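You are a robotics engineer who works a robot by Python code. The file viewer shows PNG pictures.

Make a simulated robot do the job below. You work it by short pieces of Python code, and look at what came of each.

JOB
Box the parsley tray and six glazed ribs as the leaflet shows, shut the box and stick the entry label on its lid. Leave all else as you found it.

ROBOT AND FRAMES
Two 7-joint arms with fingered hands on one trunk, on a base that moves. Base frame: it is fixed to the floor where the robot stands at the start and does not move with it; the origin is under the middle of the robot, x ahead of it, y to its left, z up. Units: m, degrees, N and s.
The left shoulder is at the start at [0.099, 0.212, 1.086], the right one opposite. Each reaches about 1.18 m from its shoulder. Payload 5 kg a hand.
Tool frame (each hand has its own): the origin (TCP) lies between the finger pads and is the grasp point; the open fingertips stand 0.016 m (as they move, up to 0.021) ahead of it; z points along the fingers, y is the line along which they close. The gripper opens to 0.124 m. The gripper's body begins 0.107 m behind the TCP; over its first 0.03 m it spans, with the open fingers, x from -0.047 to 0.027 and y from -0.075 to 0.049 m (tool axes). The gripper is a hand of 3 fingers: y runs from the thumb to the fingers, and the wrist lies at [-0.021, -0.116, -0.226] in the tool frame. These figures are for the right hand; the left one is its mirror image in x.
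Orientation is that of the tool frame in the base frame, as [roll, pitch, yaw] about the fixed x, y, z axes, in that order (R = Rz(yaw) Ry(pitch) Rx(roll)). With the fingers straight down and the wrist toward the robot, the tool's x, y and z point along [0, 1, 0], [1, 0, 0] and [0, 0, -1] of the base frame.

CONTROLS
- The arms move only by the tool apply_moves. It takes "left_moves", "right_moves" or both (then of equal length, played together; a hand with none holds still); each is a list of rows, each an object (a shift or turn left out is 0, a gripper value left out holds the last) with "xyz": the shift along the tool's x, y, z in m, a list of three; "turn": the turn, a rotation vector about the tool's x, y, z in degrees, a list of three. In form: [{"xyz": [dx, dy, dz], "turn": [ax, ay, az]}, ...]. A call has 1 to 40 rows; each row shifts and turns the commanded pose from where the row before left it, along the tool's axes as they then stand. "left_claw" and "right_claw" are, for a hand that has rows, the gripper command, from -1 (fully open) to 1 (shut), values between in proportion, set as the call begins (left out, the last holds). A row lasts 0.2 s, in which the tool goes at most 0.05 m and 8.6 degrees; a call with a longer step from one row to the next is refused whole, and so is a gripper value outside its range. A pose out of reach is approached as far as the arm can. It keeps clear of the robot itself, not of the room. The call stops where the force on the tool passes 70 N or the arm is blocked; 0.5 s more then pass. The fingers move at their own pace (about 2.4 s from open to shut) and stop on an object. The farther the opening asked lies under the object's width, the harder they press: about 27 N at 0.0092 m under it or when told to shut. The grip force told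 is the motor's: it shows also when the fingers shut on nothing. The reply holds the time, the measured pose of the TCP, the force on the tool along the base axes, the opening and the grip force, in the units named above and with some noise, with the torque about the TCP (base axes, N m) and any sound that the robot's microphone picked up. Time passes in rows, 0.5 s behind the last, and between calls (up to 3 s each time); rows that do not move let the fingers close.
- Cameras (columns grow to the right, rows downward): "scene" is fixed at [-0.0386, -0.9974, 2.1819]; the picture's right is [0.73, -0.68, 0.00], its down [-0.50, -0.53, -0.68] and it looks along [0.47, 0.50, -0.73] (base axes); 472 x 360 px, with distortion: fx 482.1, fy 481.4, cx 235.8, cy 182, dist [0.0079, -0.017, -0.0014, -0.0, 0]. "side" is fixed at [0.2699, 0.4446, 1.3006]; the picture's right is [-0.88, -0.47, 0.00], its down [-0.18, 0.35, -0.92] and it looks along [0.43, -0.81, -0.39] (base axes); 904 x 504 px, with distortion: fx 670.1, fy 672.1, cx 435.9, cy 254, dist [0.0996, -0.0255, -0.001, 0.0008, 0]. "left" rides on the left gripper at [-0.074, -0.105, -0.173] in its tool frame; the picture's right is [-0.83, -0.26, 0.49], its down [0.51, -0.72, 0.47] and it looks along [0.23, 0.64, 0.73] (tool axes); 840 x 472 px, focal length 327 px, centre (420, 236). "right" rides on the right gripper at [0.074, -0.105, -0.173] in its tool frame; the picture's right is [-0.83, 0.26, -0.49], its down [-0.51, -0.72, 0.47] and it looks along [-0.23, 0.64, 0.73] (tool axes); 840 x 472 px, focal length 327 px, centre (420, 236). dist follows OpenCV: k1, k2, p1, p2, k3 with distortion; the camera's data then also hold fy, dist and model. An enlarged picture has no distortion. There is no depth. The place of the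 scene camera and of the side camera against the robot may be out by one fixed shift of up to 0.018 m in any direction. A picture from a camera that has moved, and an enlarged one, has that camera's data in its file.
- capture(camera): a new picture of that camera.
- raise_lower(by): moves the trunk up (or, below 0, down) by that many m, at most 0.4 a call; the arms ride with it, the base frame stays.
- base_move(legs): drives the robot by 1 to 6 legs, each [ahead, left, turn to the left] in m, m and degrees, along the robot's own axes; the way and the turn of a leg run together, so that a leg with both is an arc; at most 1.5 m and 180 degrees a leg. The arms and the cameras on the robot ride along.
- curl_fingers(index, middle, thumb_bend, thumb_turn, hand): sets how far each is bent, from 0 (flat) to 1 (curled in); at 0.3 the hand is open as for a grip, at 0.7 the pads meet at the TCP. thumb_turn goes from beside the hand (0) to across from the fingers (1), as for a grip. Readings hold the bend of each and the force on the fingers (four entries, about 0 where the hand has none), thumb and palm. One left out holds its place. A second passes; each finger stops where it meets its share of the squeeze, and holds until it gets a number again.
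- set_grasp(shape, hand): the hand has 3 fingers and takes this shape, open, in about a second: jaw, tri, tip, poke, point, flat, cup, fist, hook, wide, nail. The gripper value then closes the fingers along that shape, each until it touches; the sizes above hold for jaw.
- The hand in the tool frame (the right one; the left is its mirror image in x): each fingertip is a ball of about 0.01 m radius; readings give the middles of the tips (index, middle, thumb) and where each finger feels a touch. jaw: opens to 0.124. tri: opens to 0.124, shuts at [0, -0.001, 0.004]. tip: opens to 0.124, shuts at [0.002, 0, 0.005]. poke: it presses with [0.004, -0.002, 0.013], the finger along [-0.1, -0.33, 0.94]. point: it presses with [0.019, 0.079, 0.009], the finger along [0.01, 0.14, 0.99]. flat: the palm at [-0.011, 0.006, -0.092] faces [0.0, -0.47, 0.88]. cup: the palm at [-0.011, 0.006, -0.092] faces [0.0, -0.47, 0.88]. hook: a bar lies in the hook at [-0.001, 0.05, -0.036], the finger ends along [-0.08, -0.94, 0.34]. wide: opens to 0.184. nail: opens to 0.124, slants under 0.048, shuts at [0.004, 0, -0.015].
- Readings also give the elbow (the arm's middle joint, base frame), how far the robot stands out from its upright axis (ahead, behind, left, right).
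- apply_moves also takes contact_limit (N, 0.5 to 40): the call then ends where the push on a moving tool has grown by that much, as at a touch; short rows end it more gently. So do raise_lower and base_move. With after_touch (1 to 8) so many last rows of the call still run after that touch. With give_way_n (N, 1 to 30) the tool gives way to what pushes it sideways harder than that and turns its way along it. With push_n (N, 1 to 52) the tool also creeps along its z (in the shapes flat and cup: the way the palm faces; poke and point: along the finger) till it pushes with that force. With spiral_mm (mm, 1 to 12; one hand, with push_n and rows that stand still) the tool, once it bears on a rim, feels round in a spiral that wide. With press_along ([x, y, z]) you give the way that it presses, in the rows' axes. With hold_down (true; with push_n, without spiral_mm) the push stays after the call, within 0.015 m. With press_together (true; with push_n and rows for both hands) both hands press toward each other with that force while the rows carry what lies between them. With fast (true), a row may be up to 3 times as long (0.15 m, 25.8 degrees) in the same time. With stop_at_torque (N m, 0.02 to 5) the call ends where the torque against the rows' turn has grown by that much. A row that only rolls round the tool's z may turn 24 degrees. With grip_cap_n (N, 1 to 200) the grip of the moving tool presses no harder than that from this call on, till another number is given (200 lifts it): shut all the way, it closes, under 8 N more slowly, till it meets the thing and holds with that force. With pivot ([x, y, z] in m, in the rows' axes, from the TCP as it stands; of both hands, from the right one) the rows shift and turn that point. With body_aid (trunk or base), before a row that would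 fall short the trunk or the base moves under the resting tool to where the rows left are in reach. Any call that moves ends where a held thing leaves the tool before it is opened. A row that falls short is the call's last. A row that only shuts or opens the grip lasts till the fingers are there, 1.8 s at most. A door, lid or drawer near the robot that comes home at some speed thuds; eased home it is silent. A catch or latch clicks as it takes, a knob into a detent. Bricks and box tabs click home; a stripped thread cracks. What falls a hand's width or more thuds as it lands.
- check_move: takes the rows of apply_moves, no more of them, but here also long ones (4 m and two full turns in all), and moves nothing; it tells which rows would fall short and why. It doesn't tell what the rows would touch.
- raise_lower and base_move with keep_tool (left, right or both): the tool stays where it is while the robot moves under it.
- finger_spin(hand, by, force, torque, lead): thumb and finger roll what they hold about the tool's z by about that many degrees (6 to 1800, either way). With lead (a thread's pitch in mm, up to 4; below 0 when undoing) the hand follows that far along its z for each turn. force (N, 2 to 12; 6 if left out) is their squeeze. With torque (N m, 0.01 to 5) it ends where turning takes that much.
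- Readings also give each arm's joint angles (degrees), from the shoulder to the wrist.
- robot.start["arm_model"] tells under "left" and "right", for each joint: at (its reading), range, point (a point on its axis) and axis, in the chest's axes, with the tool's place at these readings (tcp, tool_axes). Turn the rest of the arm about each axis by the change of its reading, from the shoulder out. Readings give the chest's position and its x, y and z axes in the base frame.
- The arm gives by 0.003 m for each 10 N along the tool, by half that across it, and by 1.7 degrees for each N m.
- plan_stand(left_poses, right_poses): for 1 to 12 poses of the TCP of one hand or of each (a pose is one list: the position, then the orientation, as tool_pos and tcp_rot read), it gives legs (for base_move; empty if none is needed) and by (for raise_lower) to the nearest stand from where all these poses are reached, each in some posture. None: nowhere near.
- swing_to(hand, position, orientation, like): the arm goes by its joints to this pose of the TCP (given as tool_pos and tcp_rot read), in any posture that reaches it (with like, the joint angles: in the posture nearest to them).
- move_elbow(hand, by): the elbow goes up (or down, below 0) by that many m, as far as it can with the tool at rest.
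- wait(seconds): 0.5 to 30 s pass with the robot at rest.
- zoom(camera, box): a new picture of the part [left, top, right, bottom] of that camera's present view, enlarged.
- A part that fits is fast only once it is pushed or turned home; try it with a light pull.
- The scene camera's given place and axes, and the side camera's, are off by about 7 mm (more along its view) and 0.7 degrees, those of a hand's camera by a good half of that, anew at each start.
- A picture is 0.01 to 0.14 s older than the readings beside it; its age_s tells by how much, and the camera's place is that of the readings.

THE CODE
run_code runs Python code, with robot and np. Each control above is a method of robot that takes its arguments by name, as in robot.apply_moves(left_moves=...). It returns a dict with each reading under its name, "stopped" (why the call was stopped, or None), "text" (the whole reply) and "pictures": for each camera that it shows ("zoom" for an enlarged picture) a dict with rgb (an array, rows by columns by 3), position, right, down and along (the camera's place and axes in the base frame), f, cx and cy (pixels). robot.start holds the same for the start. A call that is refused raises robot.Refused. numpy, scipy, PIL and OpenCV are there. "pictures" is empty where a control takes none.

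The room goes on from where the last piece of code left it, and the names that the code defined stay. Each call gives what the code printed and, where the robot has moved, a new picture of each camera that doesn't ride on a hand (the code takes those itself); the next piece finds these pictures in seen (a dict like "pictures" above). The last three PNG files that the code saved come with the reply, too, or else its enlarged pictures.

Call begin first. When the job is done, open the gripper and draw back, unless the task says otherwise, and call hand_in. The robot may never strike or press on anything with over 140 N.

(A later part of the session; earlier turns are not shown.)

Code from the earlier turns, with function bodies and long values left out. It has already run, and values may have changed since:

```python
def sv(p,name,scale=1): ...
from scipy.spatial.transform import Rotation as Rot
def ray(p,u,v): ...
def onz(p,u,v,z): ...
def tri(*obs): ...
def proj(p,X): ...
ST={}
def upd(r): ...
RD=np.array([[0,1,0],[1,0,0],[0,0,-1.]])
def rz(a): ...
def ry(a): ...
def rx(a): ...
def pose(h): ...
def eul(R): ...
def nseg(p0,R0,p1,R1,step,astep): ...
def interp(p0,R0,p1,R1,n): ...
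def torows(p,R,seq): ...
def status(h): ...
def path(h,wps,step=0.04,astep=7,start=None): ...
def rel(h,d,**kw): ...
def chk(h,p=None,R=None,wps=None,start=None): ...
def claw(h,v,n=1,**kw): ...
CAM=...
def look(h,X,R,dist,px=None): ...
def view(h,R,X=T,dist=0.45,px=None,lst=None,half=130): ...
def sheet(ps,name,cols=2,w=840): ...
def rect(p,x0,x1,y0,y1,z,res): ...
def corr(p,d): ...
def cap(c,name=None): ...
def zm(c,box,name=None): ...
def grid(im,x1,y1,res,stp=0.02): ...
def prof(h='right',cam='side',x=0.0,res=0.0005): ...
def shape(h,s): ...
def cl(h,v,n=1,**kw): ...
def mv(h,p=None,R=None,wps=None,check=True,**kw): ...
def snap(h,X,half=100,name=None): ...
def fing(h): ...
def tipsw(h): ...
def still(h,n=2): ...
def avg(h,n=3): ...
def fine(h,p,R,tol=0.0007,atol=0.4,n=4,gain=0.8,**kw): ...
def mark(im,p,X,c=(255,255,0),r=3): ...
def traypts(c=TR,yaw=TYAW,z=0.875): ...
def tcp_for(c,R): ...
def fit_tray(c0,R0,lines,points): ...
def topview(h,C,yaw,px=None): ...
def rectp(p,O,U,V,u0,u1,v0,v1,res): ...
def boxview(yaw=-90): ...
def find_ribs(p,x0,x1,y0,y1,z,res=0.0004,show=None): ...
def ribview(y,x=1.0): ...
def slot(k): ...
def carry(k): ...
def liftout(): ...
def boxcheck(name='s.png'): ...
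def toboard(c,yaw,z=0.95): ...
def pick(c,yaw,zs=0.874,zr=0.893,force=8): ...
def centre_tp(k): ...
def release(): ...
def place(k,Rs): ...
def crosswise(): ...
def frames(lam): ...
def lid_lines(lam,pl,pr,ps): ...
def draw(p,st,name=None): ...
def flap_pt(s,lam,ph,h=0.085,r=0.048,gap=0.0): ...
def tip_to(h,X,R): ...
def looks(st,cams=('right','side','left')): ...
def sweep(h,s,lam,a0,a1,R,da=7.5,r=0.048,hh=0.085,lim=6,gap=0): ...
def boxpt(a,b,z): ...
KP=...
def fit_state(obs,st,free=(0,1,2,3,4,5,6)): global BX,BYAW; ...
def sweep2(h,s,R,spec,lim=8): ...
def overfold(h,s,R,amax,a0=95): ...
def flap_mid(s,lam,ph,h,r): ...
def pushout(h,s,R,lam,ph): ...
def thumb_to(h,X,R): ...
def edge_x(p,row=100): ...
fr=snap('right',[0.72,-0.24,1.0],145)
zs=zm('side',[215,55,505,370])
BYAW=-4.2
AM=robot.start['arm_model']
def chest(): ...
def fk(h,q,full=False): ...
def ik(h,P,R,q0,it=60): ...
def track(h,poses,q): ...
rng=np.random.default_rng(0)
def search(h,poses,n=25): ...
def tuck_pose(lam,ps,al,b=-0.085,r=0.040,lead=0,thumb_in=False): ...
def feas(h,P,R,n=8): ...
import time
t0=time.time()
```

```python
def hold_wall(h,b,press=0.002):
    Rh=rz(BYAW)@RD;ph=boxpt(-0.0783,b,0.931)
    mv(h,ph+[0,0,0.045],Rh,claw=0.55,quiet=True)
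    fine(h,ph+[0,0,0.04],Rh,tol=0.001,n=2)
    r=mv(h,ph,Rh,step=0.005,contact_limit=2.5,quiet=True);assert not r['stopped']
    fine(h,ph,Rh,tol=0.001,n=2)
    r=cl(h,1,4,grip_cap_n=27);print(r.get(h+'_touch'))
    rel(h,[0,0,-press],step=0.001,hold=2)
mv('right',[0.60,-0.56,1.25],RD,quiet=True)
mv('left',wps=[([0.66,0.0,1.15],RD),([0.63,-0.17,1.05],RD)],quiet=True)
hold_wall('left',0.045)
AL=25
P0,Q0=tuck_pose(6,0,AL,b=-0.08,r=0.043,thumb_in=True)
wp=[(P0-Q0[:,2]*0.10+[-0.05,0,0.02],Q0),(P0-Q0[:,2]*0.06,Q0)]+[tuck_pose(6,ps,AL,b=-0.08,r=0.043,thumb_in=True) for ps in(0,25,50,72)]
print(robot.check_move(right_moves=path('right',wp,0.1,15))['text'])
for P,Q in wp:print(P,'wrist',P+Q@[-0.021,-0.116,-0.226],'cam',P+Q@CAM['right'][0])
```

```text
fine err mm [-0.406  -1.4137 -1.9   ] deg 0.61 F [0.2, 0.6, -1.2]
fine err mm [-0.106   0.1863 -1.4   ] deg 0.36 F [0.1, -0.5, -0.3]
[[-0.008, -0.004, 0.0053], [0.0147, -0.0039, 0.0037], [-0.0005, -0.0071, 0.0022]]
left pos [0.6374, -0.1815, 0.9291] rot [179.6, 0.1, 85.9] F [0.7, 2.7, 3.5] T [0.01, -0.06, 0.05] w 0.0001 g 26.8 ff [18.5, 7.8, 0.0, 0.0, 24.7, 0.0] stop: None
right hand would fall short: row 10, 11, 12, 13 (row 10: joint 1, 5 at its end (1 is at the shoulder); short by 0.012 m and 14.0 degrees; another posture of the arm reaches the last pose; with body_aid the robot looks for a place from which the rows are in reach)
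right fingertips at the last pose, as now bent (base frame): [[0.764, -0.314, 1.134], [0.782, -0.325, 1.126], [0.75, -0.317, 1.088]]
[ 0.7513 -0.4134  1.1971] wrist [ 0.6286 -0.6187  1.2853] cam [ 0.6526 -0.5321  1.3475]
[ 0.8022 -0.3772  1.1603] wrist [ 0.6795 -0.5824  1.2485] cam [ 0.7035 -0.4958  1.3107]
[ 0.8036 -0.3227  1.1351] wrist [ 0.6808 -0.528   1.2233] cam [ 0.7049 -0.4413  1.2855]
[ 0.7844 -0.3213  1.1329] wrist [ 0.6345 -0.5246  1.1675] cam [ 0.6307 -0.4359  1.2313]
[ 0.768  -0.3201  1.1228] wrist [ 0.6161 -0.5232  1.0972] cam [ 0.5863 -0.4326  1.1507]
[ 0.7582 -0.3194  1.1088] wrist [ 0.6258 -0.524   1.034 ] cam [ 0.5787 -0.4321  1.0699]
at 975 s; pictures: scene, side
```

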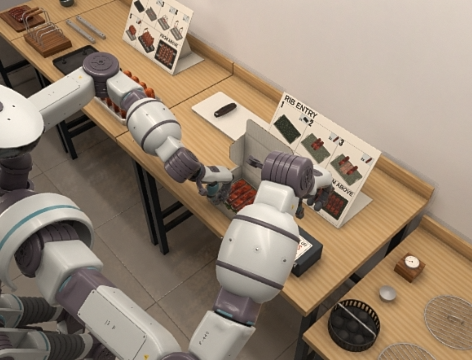

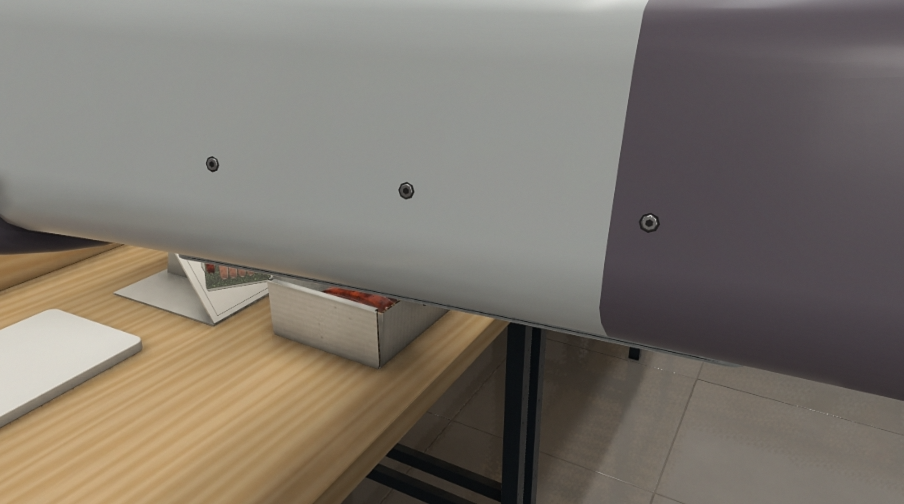

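```python
for AL in(25,45):
    P0,Q0=tuck_pose(6,0,AL,b=-0.08,r=0.043,thumb_in=True)
    wp=[(P0-Q0[:,2]*0.10+[-0.05,0,0.02],Q0),(P0-Q0[:,2]*0.06,Q0)]+[tuck_pose(6,ps,AL,b=-0.08,r=0.043,thumb_in=True) for ps in(0,15,30,45,60,72)]
    res=search('right',wp,25);print(AL,len(res))
    for mg,T_ in res[:6]:print('  margin %.0f'%mg,np.round(T_[0]),np.round(T_[-1]),'elbow',fk('right',T_[0],True)[2][3],fk('right',T_[-1],True)[2][3])
print(ST['right_joint angles'])
```

```text
25 6
  margin 25 [ 92.  78. -53.  92. 130. -50.  31.] [ 44.  35.   7.  97. 135. -45. -53.] elbow [ 0.1982 -0.6736  1.1962] [ 0.2165 -0.4908  0.8689]
  margin 16 [   2.  128.   -3.   92. -146.  -43.  -29.] [ -46.  111.   44.   97. -112.  -60. -133.] elbow [ 0.2324 -0.5901  1.4808] [ 0.2681 -0.6494  1.2622]
  margin 16 [   2.  127.   -2.   92. -148.  -42.  -28.] [ -46.  111.   44.   97. -113.  -60. -133.] elbow [ 0.2295 -0.5948  1.4754] [ 0.2672 -0.6499  1.2606]
  margin 15 [   2.  130.   -5.   92. -142.  -44.  -32.] [ -45.  111.   42.   97. -112.  -61. -133.] elbow [ 0.2389 -0.5799  1.4916] [ 0.27   -0.6482  1.2659]
  margin 10 [   1.  137.  -11.   92. -131.  -49.  -39.] [ -42.  113.   37.   97. -110.  -63. -134.] elbow [ 0.2617 -0.545   1.5217] [ 0.2767 -0.644   1.2779]
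  margin 9 [   0.  138.  -12.   92. -129.  -50.  -40.] [ -41.  113.   37.   97. -109.  -63. -134.] elbow [ 0.2652 -0.5397  1.5254] [ 0.2776 -0.6435  1.2794]
45 9
  margin 32 [ 82.  60. -19.  93.  92. -81.  43.] [ 37.  37.   8. 110. 110. -26. -41.] elbow [ 0.294  -0.6221  1.117 ] [ 0.1708 -0.5027  0.8632]
  margin 23 [ 147.   74. -108.   93.  121.  -53.   35.] [ 108.   79. -101.  110.   81.   37.   17.] elbow [ 0.2202 -0.6633  1.3014] [ 0.1949 -0.6751  1.2053]
  margin 18 [ 152.   74. -114.   93.  123.  -52.   34.] [ 111.   79. -104.  110.   82.   37.   17.] elbow [ 0.2182 -0.6623  1.3114] [ 0.1965 -0.6749  1.2097]
  margin 13 [  78.   41.    4.   93.   73. -102.   41.] [ 42.  20.  19. 110.  93. -44. -34.] elbow [ 0.3736 -0.5284  1.0321] [ 0.2148 -0.3871  0.8084]
  margin 9 [  78.   45.    0.   93. -103.   98. -138.] [  56.   75.  -40.  110. -113.  -24. -156.] elbow [ 0.3571 -0.5501  1.0439] [ 0.1677 -0.6669  1.1131]
  margin 9 [ 156.   73. -120.   93.  -55.   51. -147.] [ 114.   79. -107.  110.  -98.  -38. -163.] elbow [ 0.216  -0.6609  1.3223] [ 0.1978 -0.6747  1.2127]
[-11.5, 91.0, 69.9, 108.0, 88.1, -83.7, 19.3]
at 975 s; pictures: none, as the robot has not moved
```

```python
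AL=30
P0,Q0=tuck_pose(6,0,AL,b=-0.08,r=0.043,thumb_in=True)
Ps=np.array([0.68,-0.52,1.25])
q1,e=ik('right',Ps,Q0,[92,78,-53,92,130,-50,31]);print(q1,e)
q0=np.array(ST['right_joint angles'])
for s in np.linspace(0,1,9):
    P,R,pts,_=fk('right',q0+(q1-q0)*s,True);print(P,pts[3],pts[5])
```

```text
[ 93.1802  86.3116 -48.5687  87.9319 133.8541 -62.8952  24.988 ] 1.5267158405935448e-05
[ 0.5965 -0.5589  1.2496] [ 0.1102 -0.6894  1.2569] [ 0.4801 -0.5799  1.4748]
[ 0.6005 -0.5538  1.2396] [ 0.1069 -0.6898  1.2526] [ 0.4878 -0.6038  1.4621]
[ 0.6061 -0.5478  1.2321] [ 0.1056 -0.6901  1.2472] [ 0.4958 -0.6266  1.4474]
[ 0.6136 -0.5411  1.2274] [ 0.1064 -0.6902  1.2413] [ 0.5046 -0.6476  1.4311]
[ 0.6233 -0.5343  1.2258] [ 0.1094 -0.6901  1.2357] [ 0.5143 -0.6662  1.414 ]
[ 0.635  -0.5279  1.2274] [ 0.1144 -0.6897  1.2312] [ 0.5252 -0.6822  1.3971]
[ 0.6487 -0.5228  1.2321] [ 0.1209 -0.6891  1.2284] [ 0.5368 -0.6958  1.3813]
[ 0.6638 -0.5198  1.2397] [ 0.1285 -0.6883  1.2278] [ 0.5486 -0.7073  1.3674]
[ 0.68 -0.52  1.25] [ 0.1363 -0.6873  1.2298] [ 0.56   -0.7177  1.3559]
at 975 s; pictures: none, as the robot has not moved
```

```python
r=upd(robot.swing_to(hand='right',position=Ps.tolist(),orientation=eul(Q0),like=q1.tolist()));status('right');print(ST['right_joint angles'])
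wp=[(P0-Q0[:,2]*0.07,Q0)]+[tuck_pose(6,ps,AL,b=-0.08,r=0.043,thumb_in=True) for ps in(0,25,50,72)]
print(robot.check_move(right_moves=path('right',wp,0.1,15))['text'])
mv('right',P0-Q0[:,2]*0.10+[-0.02,0,0.0],Q0,claw=0.4,hold=2)
fr=cap('right');draw(fr,(6,88,0,0),'r.png')
fl=cap('left');draw(fl,(6,88,0,0),'l.png')
```

```text
right pos [0.6805, -0.5198, 1.2566] rot [-169.1, -59.7, 76.6] F [0.4, -0.7, 3.9] T [-0.29, 0.07, 0.01] w 0.0264 g 0.1 ff [0.0, 0.0, 0.1, 0.0, 0.0, 0.0] stop: None
[-48.2, 93.1, 93.3, 87.6, 136.7, -62.4, 24.2]
right hand would fall short: row 7, 8, 9, 10 (row 7: joint 1, 5 at its end (1 is at the shoulder); short by 0.006 m and 8.0 degrees; another posture of the arm reaches the last pose; with body_aid the robot looks for a place from which the rows are in reach)
right fingertips at the last pose, as now bent (base frame): [[0.763, -0.312, 1.124], [0.78, -0.325, 1.116], [0.749, -0.316, 1.078]]
right pos [0.7801, -0.408, 1.1769] rot [-167.0, -59.0, 74.2] F [-0.3, 0.2, 0.4] T [0.01, -0.02, -0.01] w 0.0355 g 0.0 ff [0.1, 0.1, 0.0, 0.1, 0.0, 0.1] stop: None
at 984 s; pictures: scene, side, r.png, l.png
```

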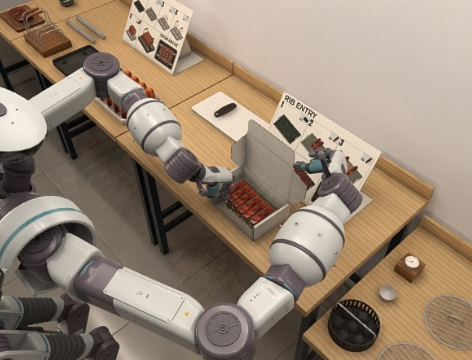

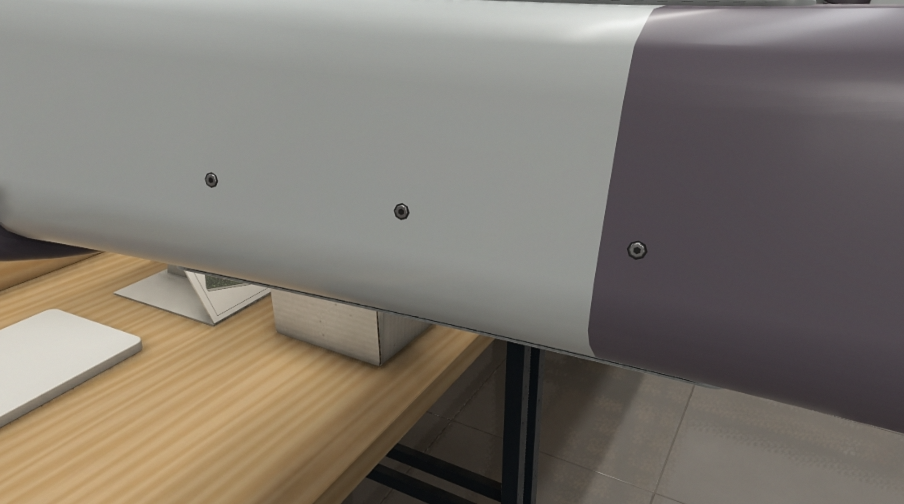

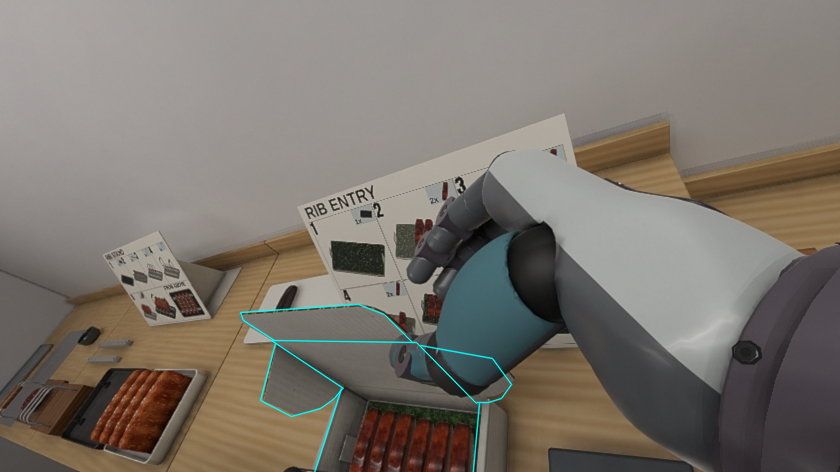

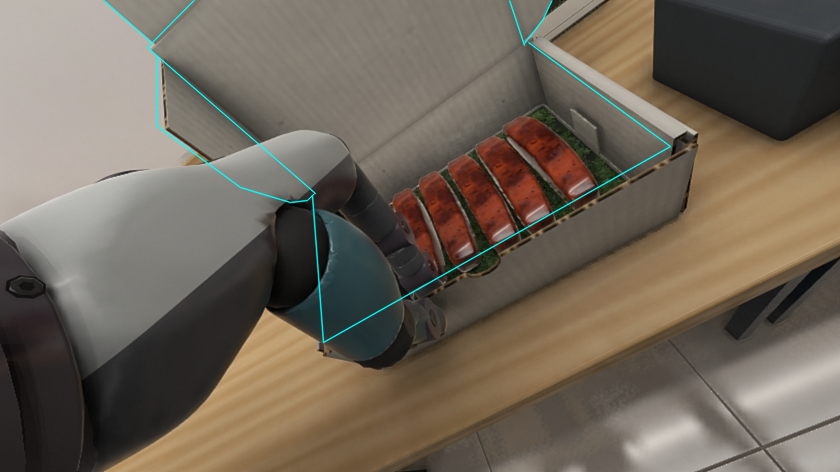

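```python
print(ST['right_joint angles'],ST['right_elbow'])
Ps=np.array([0.70,-0.50,1.22]);Qs=tuck_pose(6,15,AL,thumb_in=True)[1]
mv('right',Ps,Qs);print(ST['right_joint angles'],ST['right_elbow'])
q1,e=ik('right',Ps,Qs,[70,55,-20,92,120,-60,10]);print(q1,e)
q0=np.array(ST['right_joint angles'])
for s in np.linspace(0,1,9):
    P,R,pts,_=fk('right',q0+(q1-q0)*s,True);print(P,pts[3],pts[5])
```

```text
[-51.5, 104.0, 85.7, 88.8, 134.9, -46.6, 26.3] [0.2233, -0.6652, 1.2427]
right pos [0.6995, -0.5032, 1.2208] rot [162.3, -58.7, 101.3] F [-0.4, 0.0, 0.1] T [0.01, -0.01, 0.01] w 0.0356 g 0.0 ff [0.0, 0.0, 0.0, 0.1, 0.0, 0.0] stop: None
[-49.3, 90.9, 85.0, 92.5, 147.3, -45.9, 3.3] [0.1164, -0.6914, 1.2358]
[ 46.944   78.5911   0.4593  92.7696 128.2142 -53.8373  15.9568] 1.3786502600655032e-05
[ 0.6983 -0.5031  1.2197] [ 0.1158 -0.6898  1.2349] [ 0.5548 -0.6995  1.2941]
[ 0.6889 -0.5203  1.2248] [ 0.1035 -0.6908  1.2319] [ 0.5405 -0.7119  1.3022]
[ 0.6806 -0.5347  1.2265] [ 0.0936 -0.6913  1.2241] [ 0.5282 -0.7225  1.3052]
[ 0.6748 -0.5446  1.2253] [ 0.0876 -0.6913  1.2125] [ 0.5194 -0.7301  1.3039]
[ 0.6723 -0.5488  1.2224] [ 0.0864 -0.6907  1.1985] [ 0.5156 -0.7337  1.2998]
[ 0.6737 -0.5465  1.2189] [ 0.0909 -0.6894  1.1835] [ 0.5176 -0.7324  1.2948]
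[ 0.6792 -0.5374  1.2164] [ 0.1012 -0.6873  1.1694] [ 0.5255 -0.7258  1.291 ]
[ 0.6883 -0.5216  1.2164] [ 0.117  -0.6845  1.1579] [ 0.5388 -0.7136  1.2905]
[ 0.7  -0.5   1.22] [ 0.1375 -0.681   1.1508] [ 0.5562 -0.696   1.295 ]
at 985 s; pictures: scene, side
```

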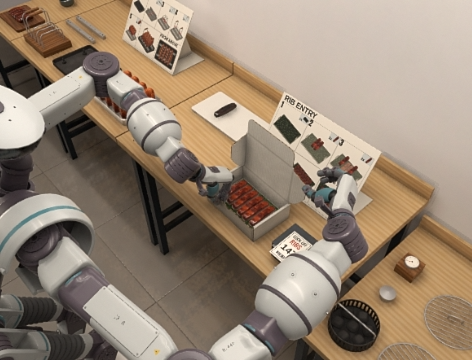

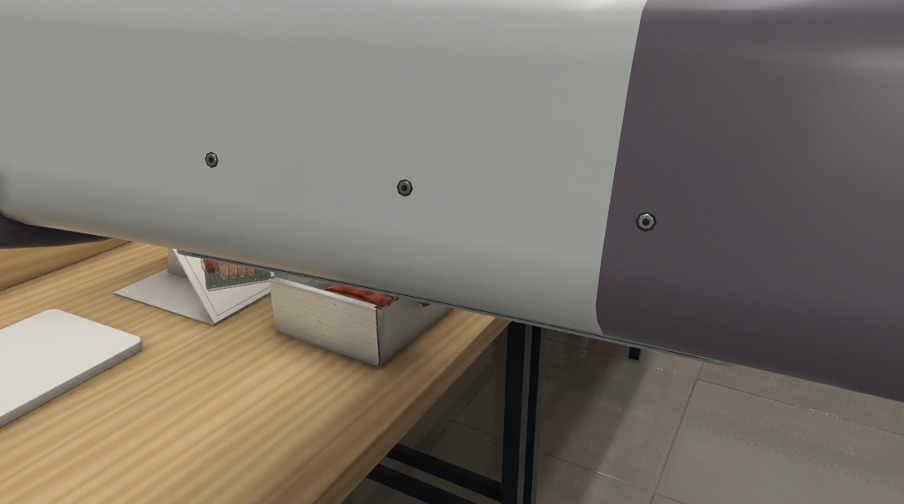

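```python
r=upd(robot.swing_to(hand='right',position=Ps.tolist(),orientation=eul(Qs),like=[60,62,-10,92,115,-60,15]));status('right');print(ST['right_joint angles'],ST['right_elbow'])
wp=[(P0-Q0[:,2]*0.07,Q0)]+[tuck_pose(6,ps,AL,b=-0.08,r=0.043,thumb_in=True) for ps in(0,25,50,72)]
print(robot.check_move(right_moves=path('right',wp,0.1,15))['text'])
```

```text
right pos [0.6999, -0.5003, 1.2196] rot [162.9, -58.9, 100.3] F [0.3, -0.1, 0.4] T [0.02, -0.04, 0.0] w 0.0355 g 0.2 ff [0.0, 0.0, 0.0, 0.1, 0.1, 0.1] stop: None
[53.8, 87.3, -14.5, 93.1, 141.5, -47.4, 8.3] [0.1212, -0.687, 1.2095]
every row is in reach
right fingertips at the last pose, as now bent (base frame): [[0.766, -0.311, 1.137], [0.783, -0.324, 1.129], [0.748, -0.315, 1.081]]
at 991 s; pictures: scene, side
```

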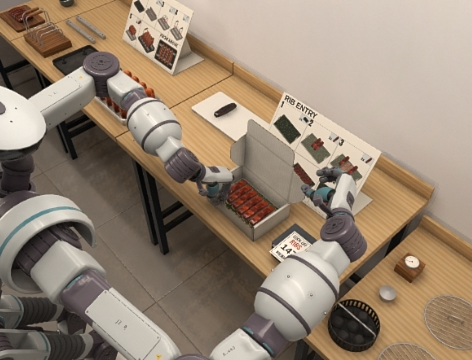

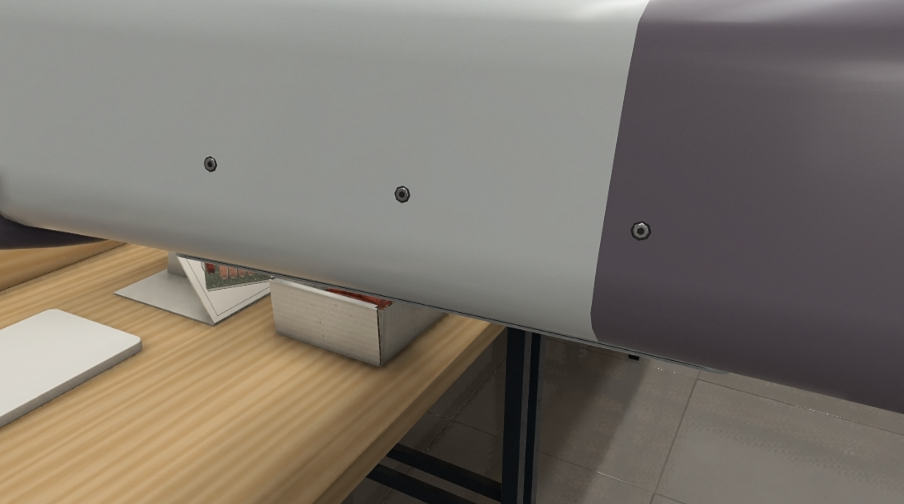

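```python
BX=np.array([0.7112,-0.2335]);BYAW=-4.0
def tpose(ps,lam=6):
    P,Q=tuck_pose(lam,ps,AL,b=-0.078,r=0.043,thumb_in=True);return P+Q[:,1]*0.0015,Q
P0,Q0=tpose(0)
mv('right',wps=[(P0-Q0[:,2]*0.09,Q0),(P0-Q0[:,2]*0.05,Q0)],quiet=True)
r=mv('right',P0,Q0,step=0.008,contact_limit=2.5)
fine('right',P0,Q0,tol=0.001,n=3)
fr=cap('right');draw(fr,(6,88,0,0),'r.png')
r=cl('right',1,4,grip_cap_n=27);fing('right');status('right');print(r.get('right_touch'))
fr=cap('right');draw(fr,(6,88,0,0),'r2.png')
print(robot.check_move(right_moves=path('right',[tpose(a) for a in(25,50,72)],0.1,15))['text'])
```

```text
right pos [0.8001, -0.3196, 1.1397] rot [-168.2, -59.7, 75.8] F [0.4, 0.5, 0.0] T [0.0, -0.02, 0.01] w 0.0355 g 0.0 ff [0.0, 0.0, 0.0, 0.0, 0.1, 0.1] stop: None
fine err mm [ 0.9354  0.3707 -0.3585] deg 0.17 F [0.4, 0.4, 0.1]
jaw 0.0 [[0.004, 0.0056, 0.0041], [-0.0163, 0.0076, 0.0044], [-0.001, -0.01, 0.0028]] [0.71, 0.7, 0.7, 1.0] [16.5, 8.7, 0.1, 0.1, 24.8, 0.0]
right pos [0.8051, -0.3199, 1.1366] rot [-168.4, -59.7, 76.1] F [1.0, 2.2, 3.4] T [0.01, -0.08, 0.0] w 0.0 g 26.9 ff [16.5, 8.7, 0.1, 0.1, 24.8, 0.0] stop: None
[[0.0049, 0.0003, 0.004], [-0.0165, 0.0007, 0.0051], [-0.0012, -0.0036, 0.0034]]
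every row is in reach
right fingertips at the last pose, as now bent (base frame): [[0.759, -0.314, 1.115], [0.776, -0.325, 1.11], [0.756, -0.317, 1.099]]
at 1000 s; pictures: scene, side, r.png, r2.png
```

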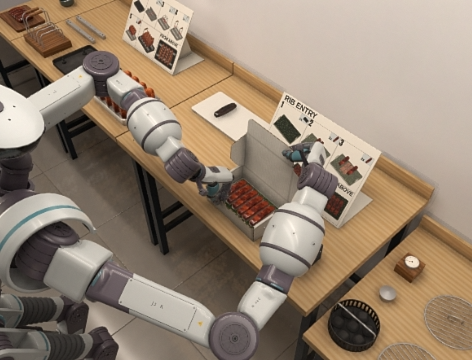

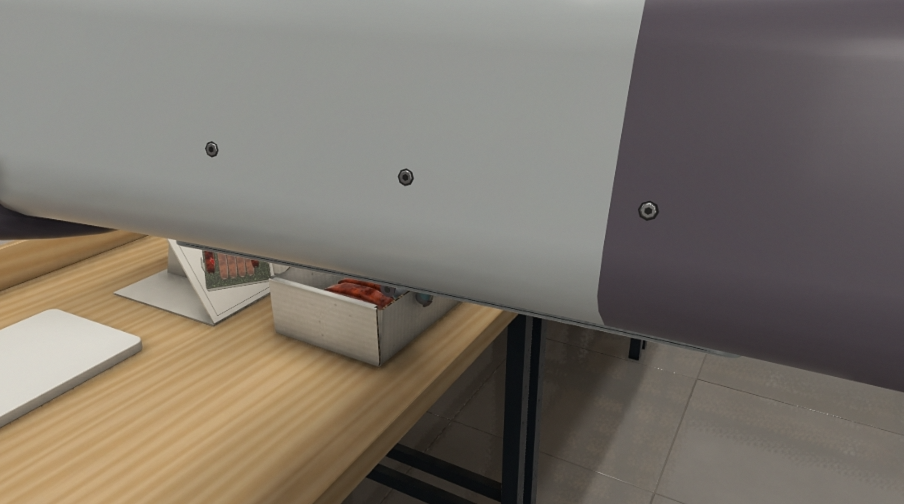

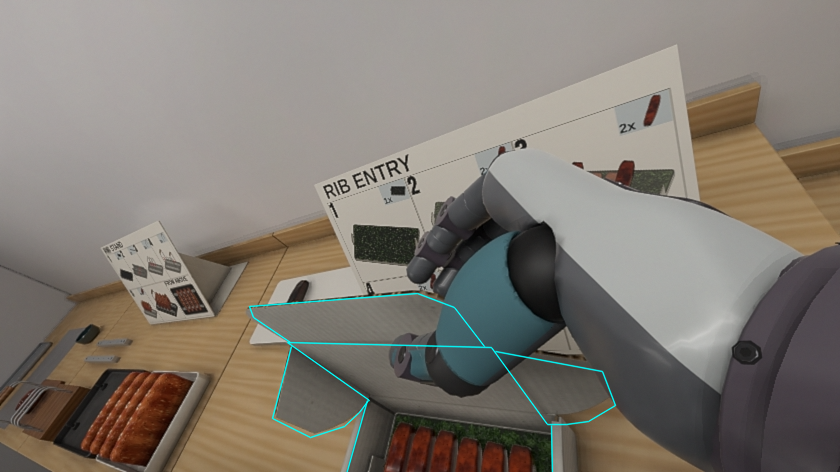

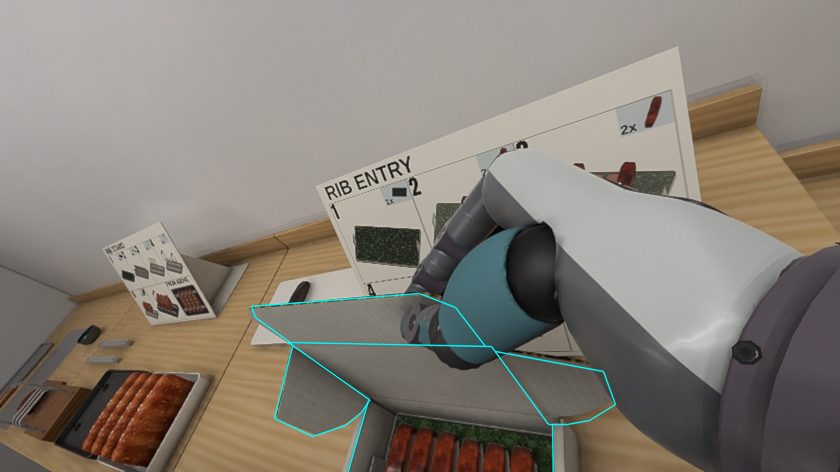

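```python
def fold(a0,a1):
    r=mv('right',wps=[tpose(a) for a in np.linspace(a0,a1,int((a1-a0)/5)+1)[1:]],step=0.005,astep=3,contact_limit=15,hold=2,check=False)
    print(a1,r.get('right_touch'),'left',ST['left_force'],ST['left_tool_pos']);return r
r=fold(0,20)
if not r['stopped']:r=fold(20,40)
fr=cap('right');draw(fr,(6,88,0,40),'r.png')
fl=cap('left');draw(fl,(6,88,0,40),'l.png')
z=zm('scene',[205,105,325,225],'z1.png')
```

```text
right pos [0.7891, -0.3208, 1.1357] rot [153.8, -57.3, 108.1] F [0.5, 1.9, 3.3] T [0.05, 0.07, -0.01] w 0.0 g 27.1 ff [15.3, 8.2, 0.1, 0.0, 23.3, 0.0] stop: None
20 [[0.0093, 0.0023, 0.0054], [-0.0136, -0.0007, 0.0034], [-0.0007, -0.0022, 0.0041]] left [2.0, -2.5, -2.3] [0.6373, -0.1821, 0.9282]
right pos [0.7712, -0.3187, 1.1306] rot [126.7, -45.6, 129.9] F [-1.5, 3.0, 9.6] T [0.07, 0.06, -0.07] w 0.0 g 27.1 ff [20.1, 6.0, 0.1, 0.0, 24.1, 0.0] stop: None
40 [[0.0089, 0.0043, 0.0042], [-0.0139, -0.0008, 0.0023], [0.0017, -0.0011, 0.0035]] left [2.1, -3.4, -3.0] [0.6371, -0.1822, 0.9286]
at 1005 s; pictures: scene, side, r.png, l.png, z1.png
```

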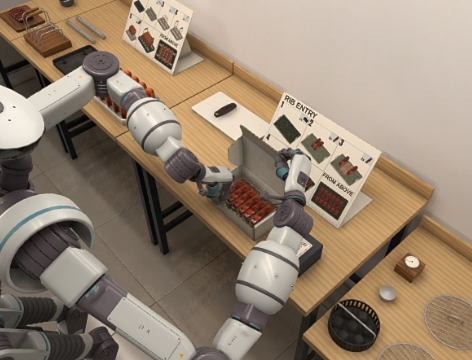

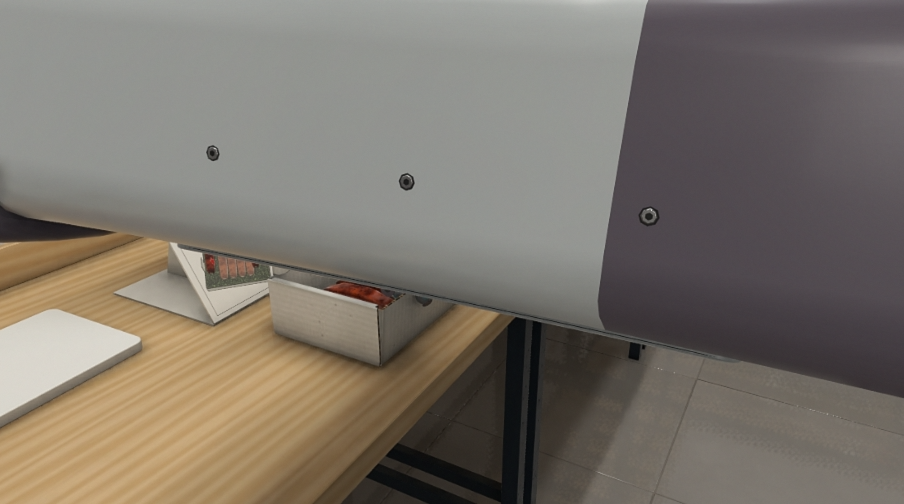

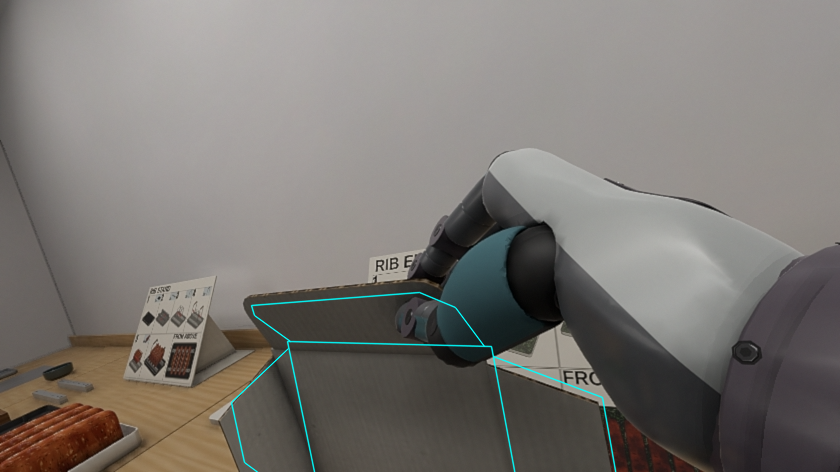

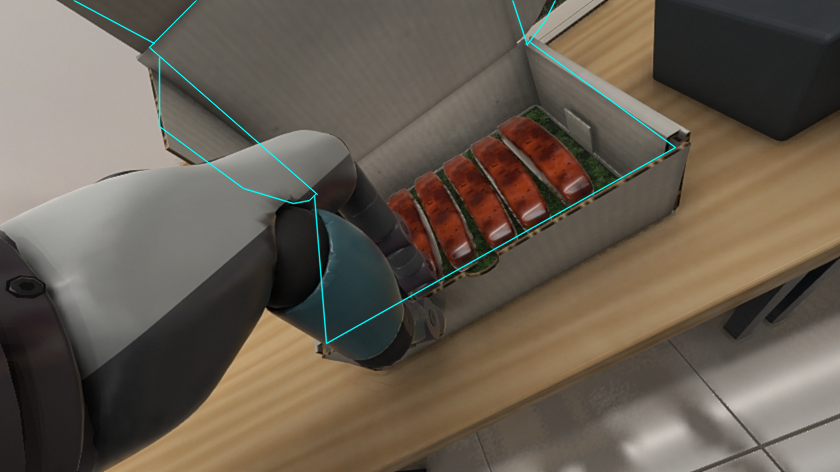

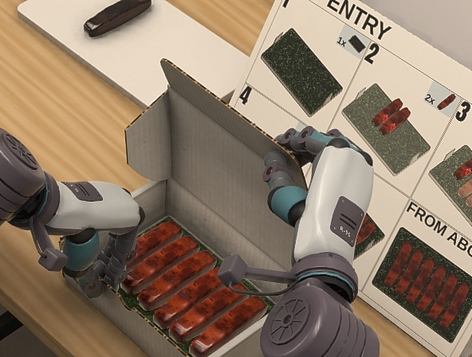

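```python
import inspect
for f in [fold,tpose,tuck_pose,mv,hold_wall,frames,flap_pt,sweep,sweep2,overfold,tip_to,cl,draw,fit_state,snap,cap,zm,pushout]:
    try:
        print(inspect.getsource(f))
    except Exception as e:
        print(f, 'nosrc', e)
status()
```

```text
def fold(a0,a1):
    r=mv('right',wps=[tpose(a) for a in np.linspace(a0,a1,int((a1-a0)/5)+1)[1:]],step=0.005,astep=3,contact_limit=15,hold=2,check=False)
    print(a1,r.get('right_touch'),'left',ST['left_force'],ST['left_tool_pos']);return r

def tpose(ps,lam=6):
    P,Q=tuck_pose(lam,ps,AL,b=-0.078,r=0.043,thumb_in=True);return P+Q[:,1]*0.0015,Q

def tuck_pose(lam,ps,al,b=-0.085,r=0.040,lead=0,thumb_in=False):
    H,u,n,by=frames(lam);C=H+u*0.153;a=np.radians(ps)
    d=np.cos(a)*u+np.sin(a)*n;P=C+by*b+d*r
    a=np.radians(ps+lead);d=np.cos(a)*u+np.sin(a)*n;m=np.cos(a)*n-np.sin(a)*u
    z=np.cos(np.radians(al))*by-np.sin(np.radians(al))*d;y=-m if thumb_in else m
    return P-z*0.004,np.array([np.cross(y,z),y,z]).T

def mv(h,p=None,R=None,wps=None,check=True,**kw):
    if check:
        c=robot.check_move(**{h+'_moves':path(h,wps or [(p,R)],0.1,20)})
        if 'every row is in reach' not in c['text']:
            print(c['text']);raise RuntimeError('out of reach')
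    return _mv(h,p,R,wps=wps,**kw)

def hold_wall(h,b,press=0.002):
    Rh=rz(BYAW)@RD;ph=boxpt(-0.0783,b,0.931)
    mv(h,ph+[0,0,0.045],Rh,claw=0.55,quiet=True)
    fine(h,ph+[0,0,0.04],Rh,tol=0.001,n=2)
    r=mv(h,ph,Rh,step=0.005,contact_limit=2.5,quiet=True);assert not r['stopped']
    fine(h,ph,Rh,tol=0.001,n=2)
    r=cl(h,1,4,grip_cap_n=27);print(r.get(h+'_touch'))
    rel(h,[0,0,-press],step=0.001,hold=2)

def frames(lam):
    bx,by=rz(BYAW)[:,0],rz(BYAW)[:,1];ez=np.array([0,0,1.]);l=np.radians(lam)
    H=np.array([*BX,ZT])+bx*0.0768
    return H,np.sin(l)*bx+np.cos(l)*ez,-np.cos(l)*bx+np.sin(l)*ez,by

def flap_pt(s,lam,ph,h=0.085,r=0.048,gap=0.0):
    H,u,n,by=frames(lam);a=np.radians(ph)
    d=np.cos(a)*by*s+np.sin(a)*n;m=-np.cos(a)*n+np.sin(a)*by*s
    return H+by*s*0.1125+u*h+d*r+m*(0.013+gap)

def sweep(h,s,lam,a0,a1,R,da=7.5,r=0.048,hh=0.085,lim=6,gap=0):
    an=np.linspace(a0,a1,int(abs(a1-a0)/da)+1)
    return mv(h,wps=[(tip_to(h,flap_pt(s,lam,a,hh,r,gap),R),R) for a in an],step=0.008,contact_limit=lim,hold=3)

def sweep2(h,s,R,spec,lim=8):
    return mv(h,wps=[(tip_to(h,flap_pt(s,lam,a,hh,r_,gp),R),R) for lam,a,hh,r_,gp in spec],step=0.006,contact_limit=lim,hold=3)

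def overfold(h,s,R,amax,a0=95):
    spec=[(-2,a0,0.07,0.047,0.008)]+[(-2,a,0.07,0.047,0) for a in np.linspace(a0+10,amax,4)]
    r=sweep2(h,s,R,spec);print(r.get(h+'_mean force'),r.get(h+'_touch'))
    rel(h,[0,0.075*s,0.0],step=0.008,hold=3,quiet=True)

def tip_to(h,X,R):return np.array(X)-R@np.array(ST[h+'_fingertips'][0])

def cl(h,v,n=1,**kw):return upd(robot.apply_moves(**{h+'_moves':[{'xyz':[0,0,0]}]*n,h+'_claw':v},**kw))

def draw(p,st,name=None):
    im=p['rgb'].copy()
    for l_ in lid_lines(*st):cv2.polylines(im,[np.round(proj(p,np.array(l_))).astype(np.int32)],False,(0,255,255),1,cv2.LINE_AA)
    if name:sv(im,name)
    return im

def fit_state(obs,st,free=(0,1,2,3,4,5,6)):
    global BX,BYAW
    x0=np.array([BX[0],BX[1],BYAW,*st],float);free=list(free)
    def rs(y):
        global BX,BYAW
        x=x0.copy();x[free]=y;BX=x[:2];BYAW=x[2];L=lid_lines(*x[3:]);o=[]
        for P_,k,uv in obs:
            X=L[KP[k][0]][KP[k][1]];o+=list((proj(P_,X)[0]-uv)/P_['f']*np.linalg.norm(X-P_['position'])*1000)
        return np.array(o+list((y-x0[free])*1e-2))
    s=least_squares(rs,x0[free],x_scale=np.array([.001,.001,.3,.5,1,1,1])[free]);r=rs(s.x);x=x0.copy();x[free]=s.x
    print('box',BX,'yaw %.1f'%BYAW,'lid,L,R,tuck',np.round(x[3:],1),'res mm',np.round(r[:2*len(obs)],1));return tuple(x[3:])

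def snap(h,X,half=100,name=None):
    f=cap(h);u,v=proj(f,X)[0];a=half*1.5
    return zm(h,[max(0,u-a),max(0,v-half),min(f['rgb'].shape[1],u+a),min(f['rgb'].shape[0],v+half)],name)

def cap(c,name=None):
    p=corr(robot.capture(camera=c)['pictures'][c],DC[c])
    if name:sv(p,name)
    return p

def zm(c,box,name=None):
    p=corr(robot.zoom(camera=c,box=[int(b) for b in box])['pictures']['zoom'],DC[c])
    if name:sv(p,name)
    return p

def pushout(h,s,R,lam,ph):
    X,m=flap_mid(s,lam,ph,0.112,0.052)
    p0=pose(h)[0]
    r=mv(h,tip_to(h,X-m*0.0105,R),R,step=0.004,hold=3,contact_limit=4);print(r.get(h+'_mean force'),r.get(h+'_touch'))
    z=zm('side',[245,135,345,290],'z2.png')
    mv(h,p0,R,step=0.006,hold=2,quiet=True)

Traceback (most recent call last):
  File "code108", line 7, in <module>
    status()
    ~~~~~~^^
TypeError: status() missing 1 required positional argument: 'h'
at 1005 s; pictures: none, as the robot has not moved
```

```python
print(KP,BX,BYAW)
status('left');status('right')
a=cap('side','a.png');b=cap('scene','b.png');c=cap('left','c.png')
```

```text
{'hl': (0, 0), 'tl': (0, 1), 'tr': (0, 2), 'hr': (0, 3), 'L3': (1, 3), 'L4': (1, 4), 'R3': (2, 3), 'R4': (2, 4), 'Tl': (3, 2), 'Tr': (3, 3), 'bl': (4, 0), 'fl': (4, 1), 'fr': (4, 2), 'br': (4, 3)} [ 0.7112 -0.2335] -4.0
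left pos [0.6371, -0.1822, 0.9286] rot [179.7, 0.2, 85.9] F [2.1, -3.4, -3.0] T [-0.01, -0.09, 0.01] w 0.0001 g 26.3 ff [17.0, 9.4, 0.0, 0.0, 24.0, 0.1] stop: None
right pos [0.7712, -0.3187, 1.1306] rot [126.7, -45.6, 129.9] F [-1.5, 3.0, 9.6] T [0.07, 0.06, -0.07] w 0.0 g 27.1 ff [20.1, 6.0, 0.1, 0.0, 24.1, 0.0] stop: None
at 1005 s; pictures: a.png, b.png, c.png
```

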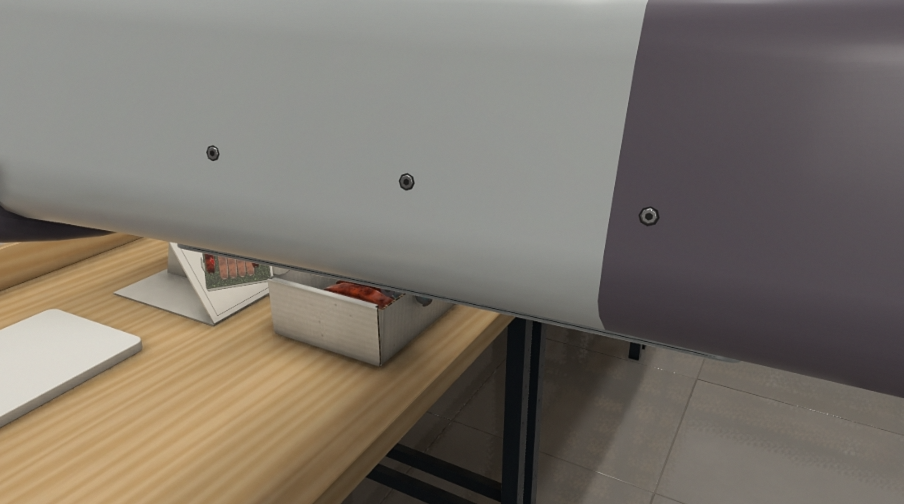

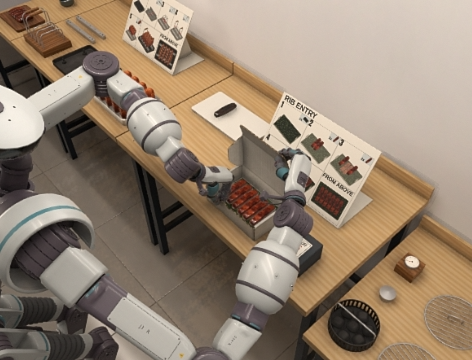

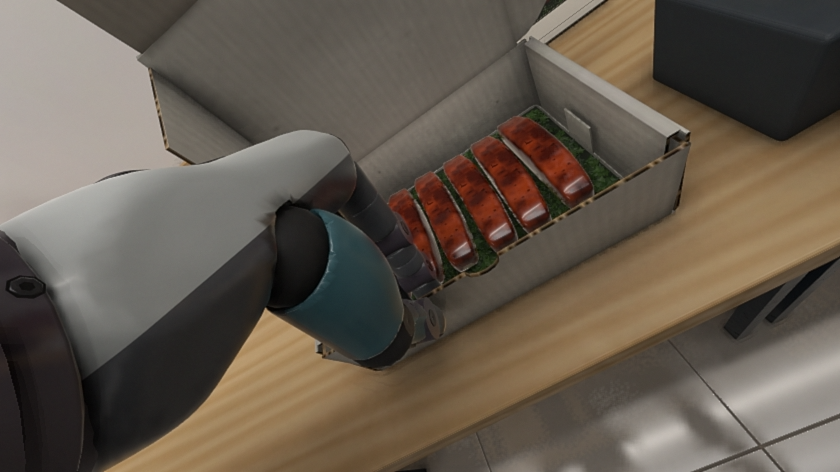

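```python
r=fold(40,58)
print(r['text'][-400:])
a=zm('scene',[200,110,340,250],'a.png');b=cap('right','b.png');c=cap('left','c.png')
```

```text
right pos [0.7646, -0.3188, 1.1212] rot [111.2, -31.9, 139.7] F [-0.9, 4.5, 12.3] T [0.11, -0.02, -0.04] w 0.0 g 26.6 ff [20.3, 8.9, 0.1, 0.0, 22.2, 0.0] stop: None
58 [[0.0089, 0.0036, 0.0048], [-0.0127, 0.001, 0.0044], [0.0004, 0.0001, 0.0031]] left [2.0, -3.9, -3.1] [0.6371, -0.183, 0.9285]
, 43.4, 3.4, 103.2, 119.4, -34.6, -27.6]
right_elbow: [0.2019, -0.5428, 0.906]
right joints allow a turn about the tool's z of: [20.0, -160.0]
trunk travel left (down, up): [-0.423, 0.141]
robot x, y, heading: [-0.0009, -0.001, 0.2]
stands out: [0.806, 0.263, 0.355, 0.632]
chest position: [0.0551, 0.0003, 1.2371]
chest axes: [[0.883, -0.0002, -0.4694], [0.0, 1.0, -0.0005], [0.4694, 0.0005, 0.883]]
at 1007 s; pictures: scene, side, a.png, b.png, c.png
```

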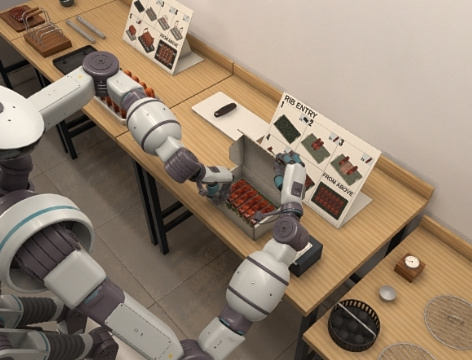

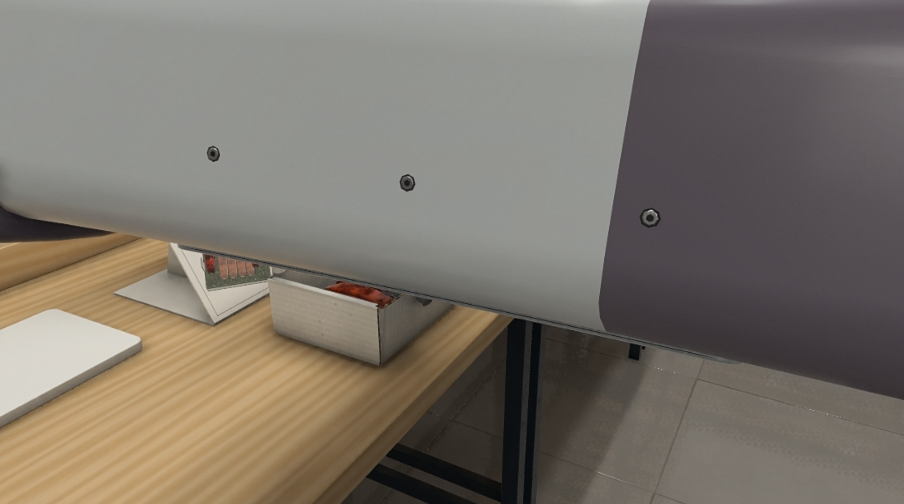

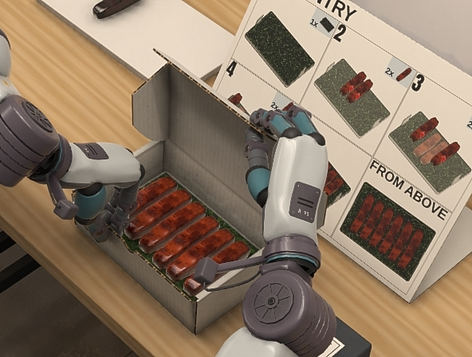

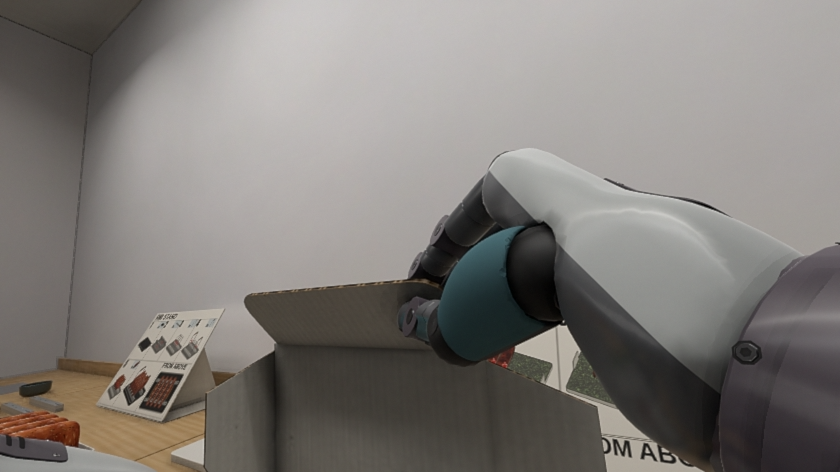

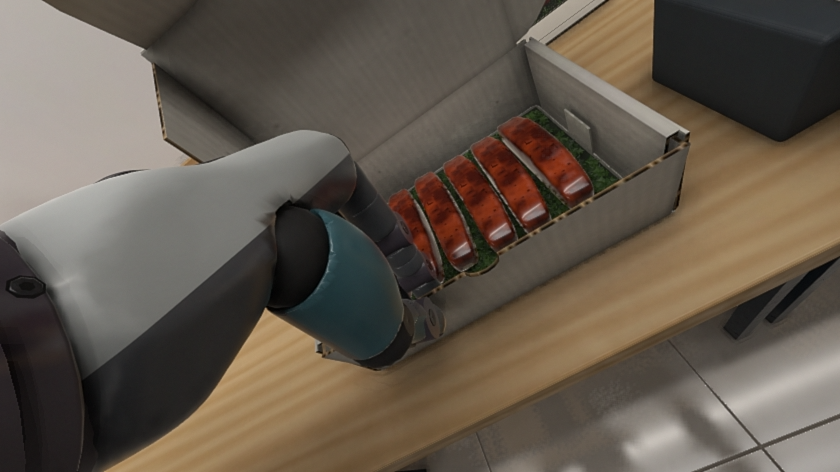

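```python
r=fold(58,73)
a=zm('scene',[200,110,340,250],'a.png');b=cap('right','b.png');c=cap('left','c.png')
```

```text
right pos [0.757, -0.3188, 1.1088] rot [101.7, -20.0, 144.0] F [-2.2, 4.1, 8.0] T [0.09, -0.05, -0.05] w 0.0 g 27.2 ff [19.7, 9.4, 0.0, 0.0, 22.9, 0.0] stop: None
73 [[0.0085, 0.0037, 0.0051], [-0.0149, 0.002, 0.0048], [0.001, -0.0018, 0.0032]] left [1.9, -2.9, -3.0] [0.6371, -0.1831, 0.9284]
at 1009 s; pictures: scene, side, a.png, b.png, c.png
```

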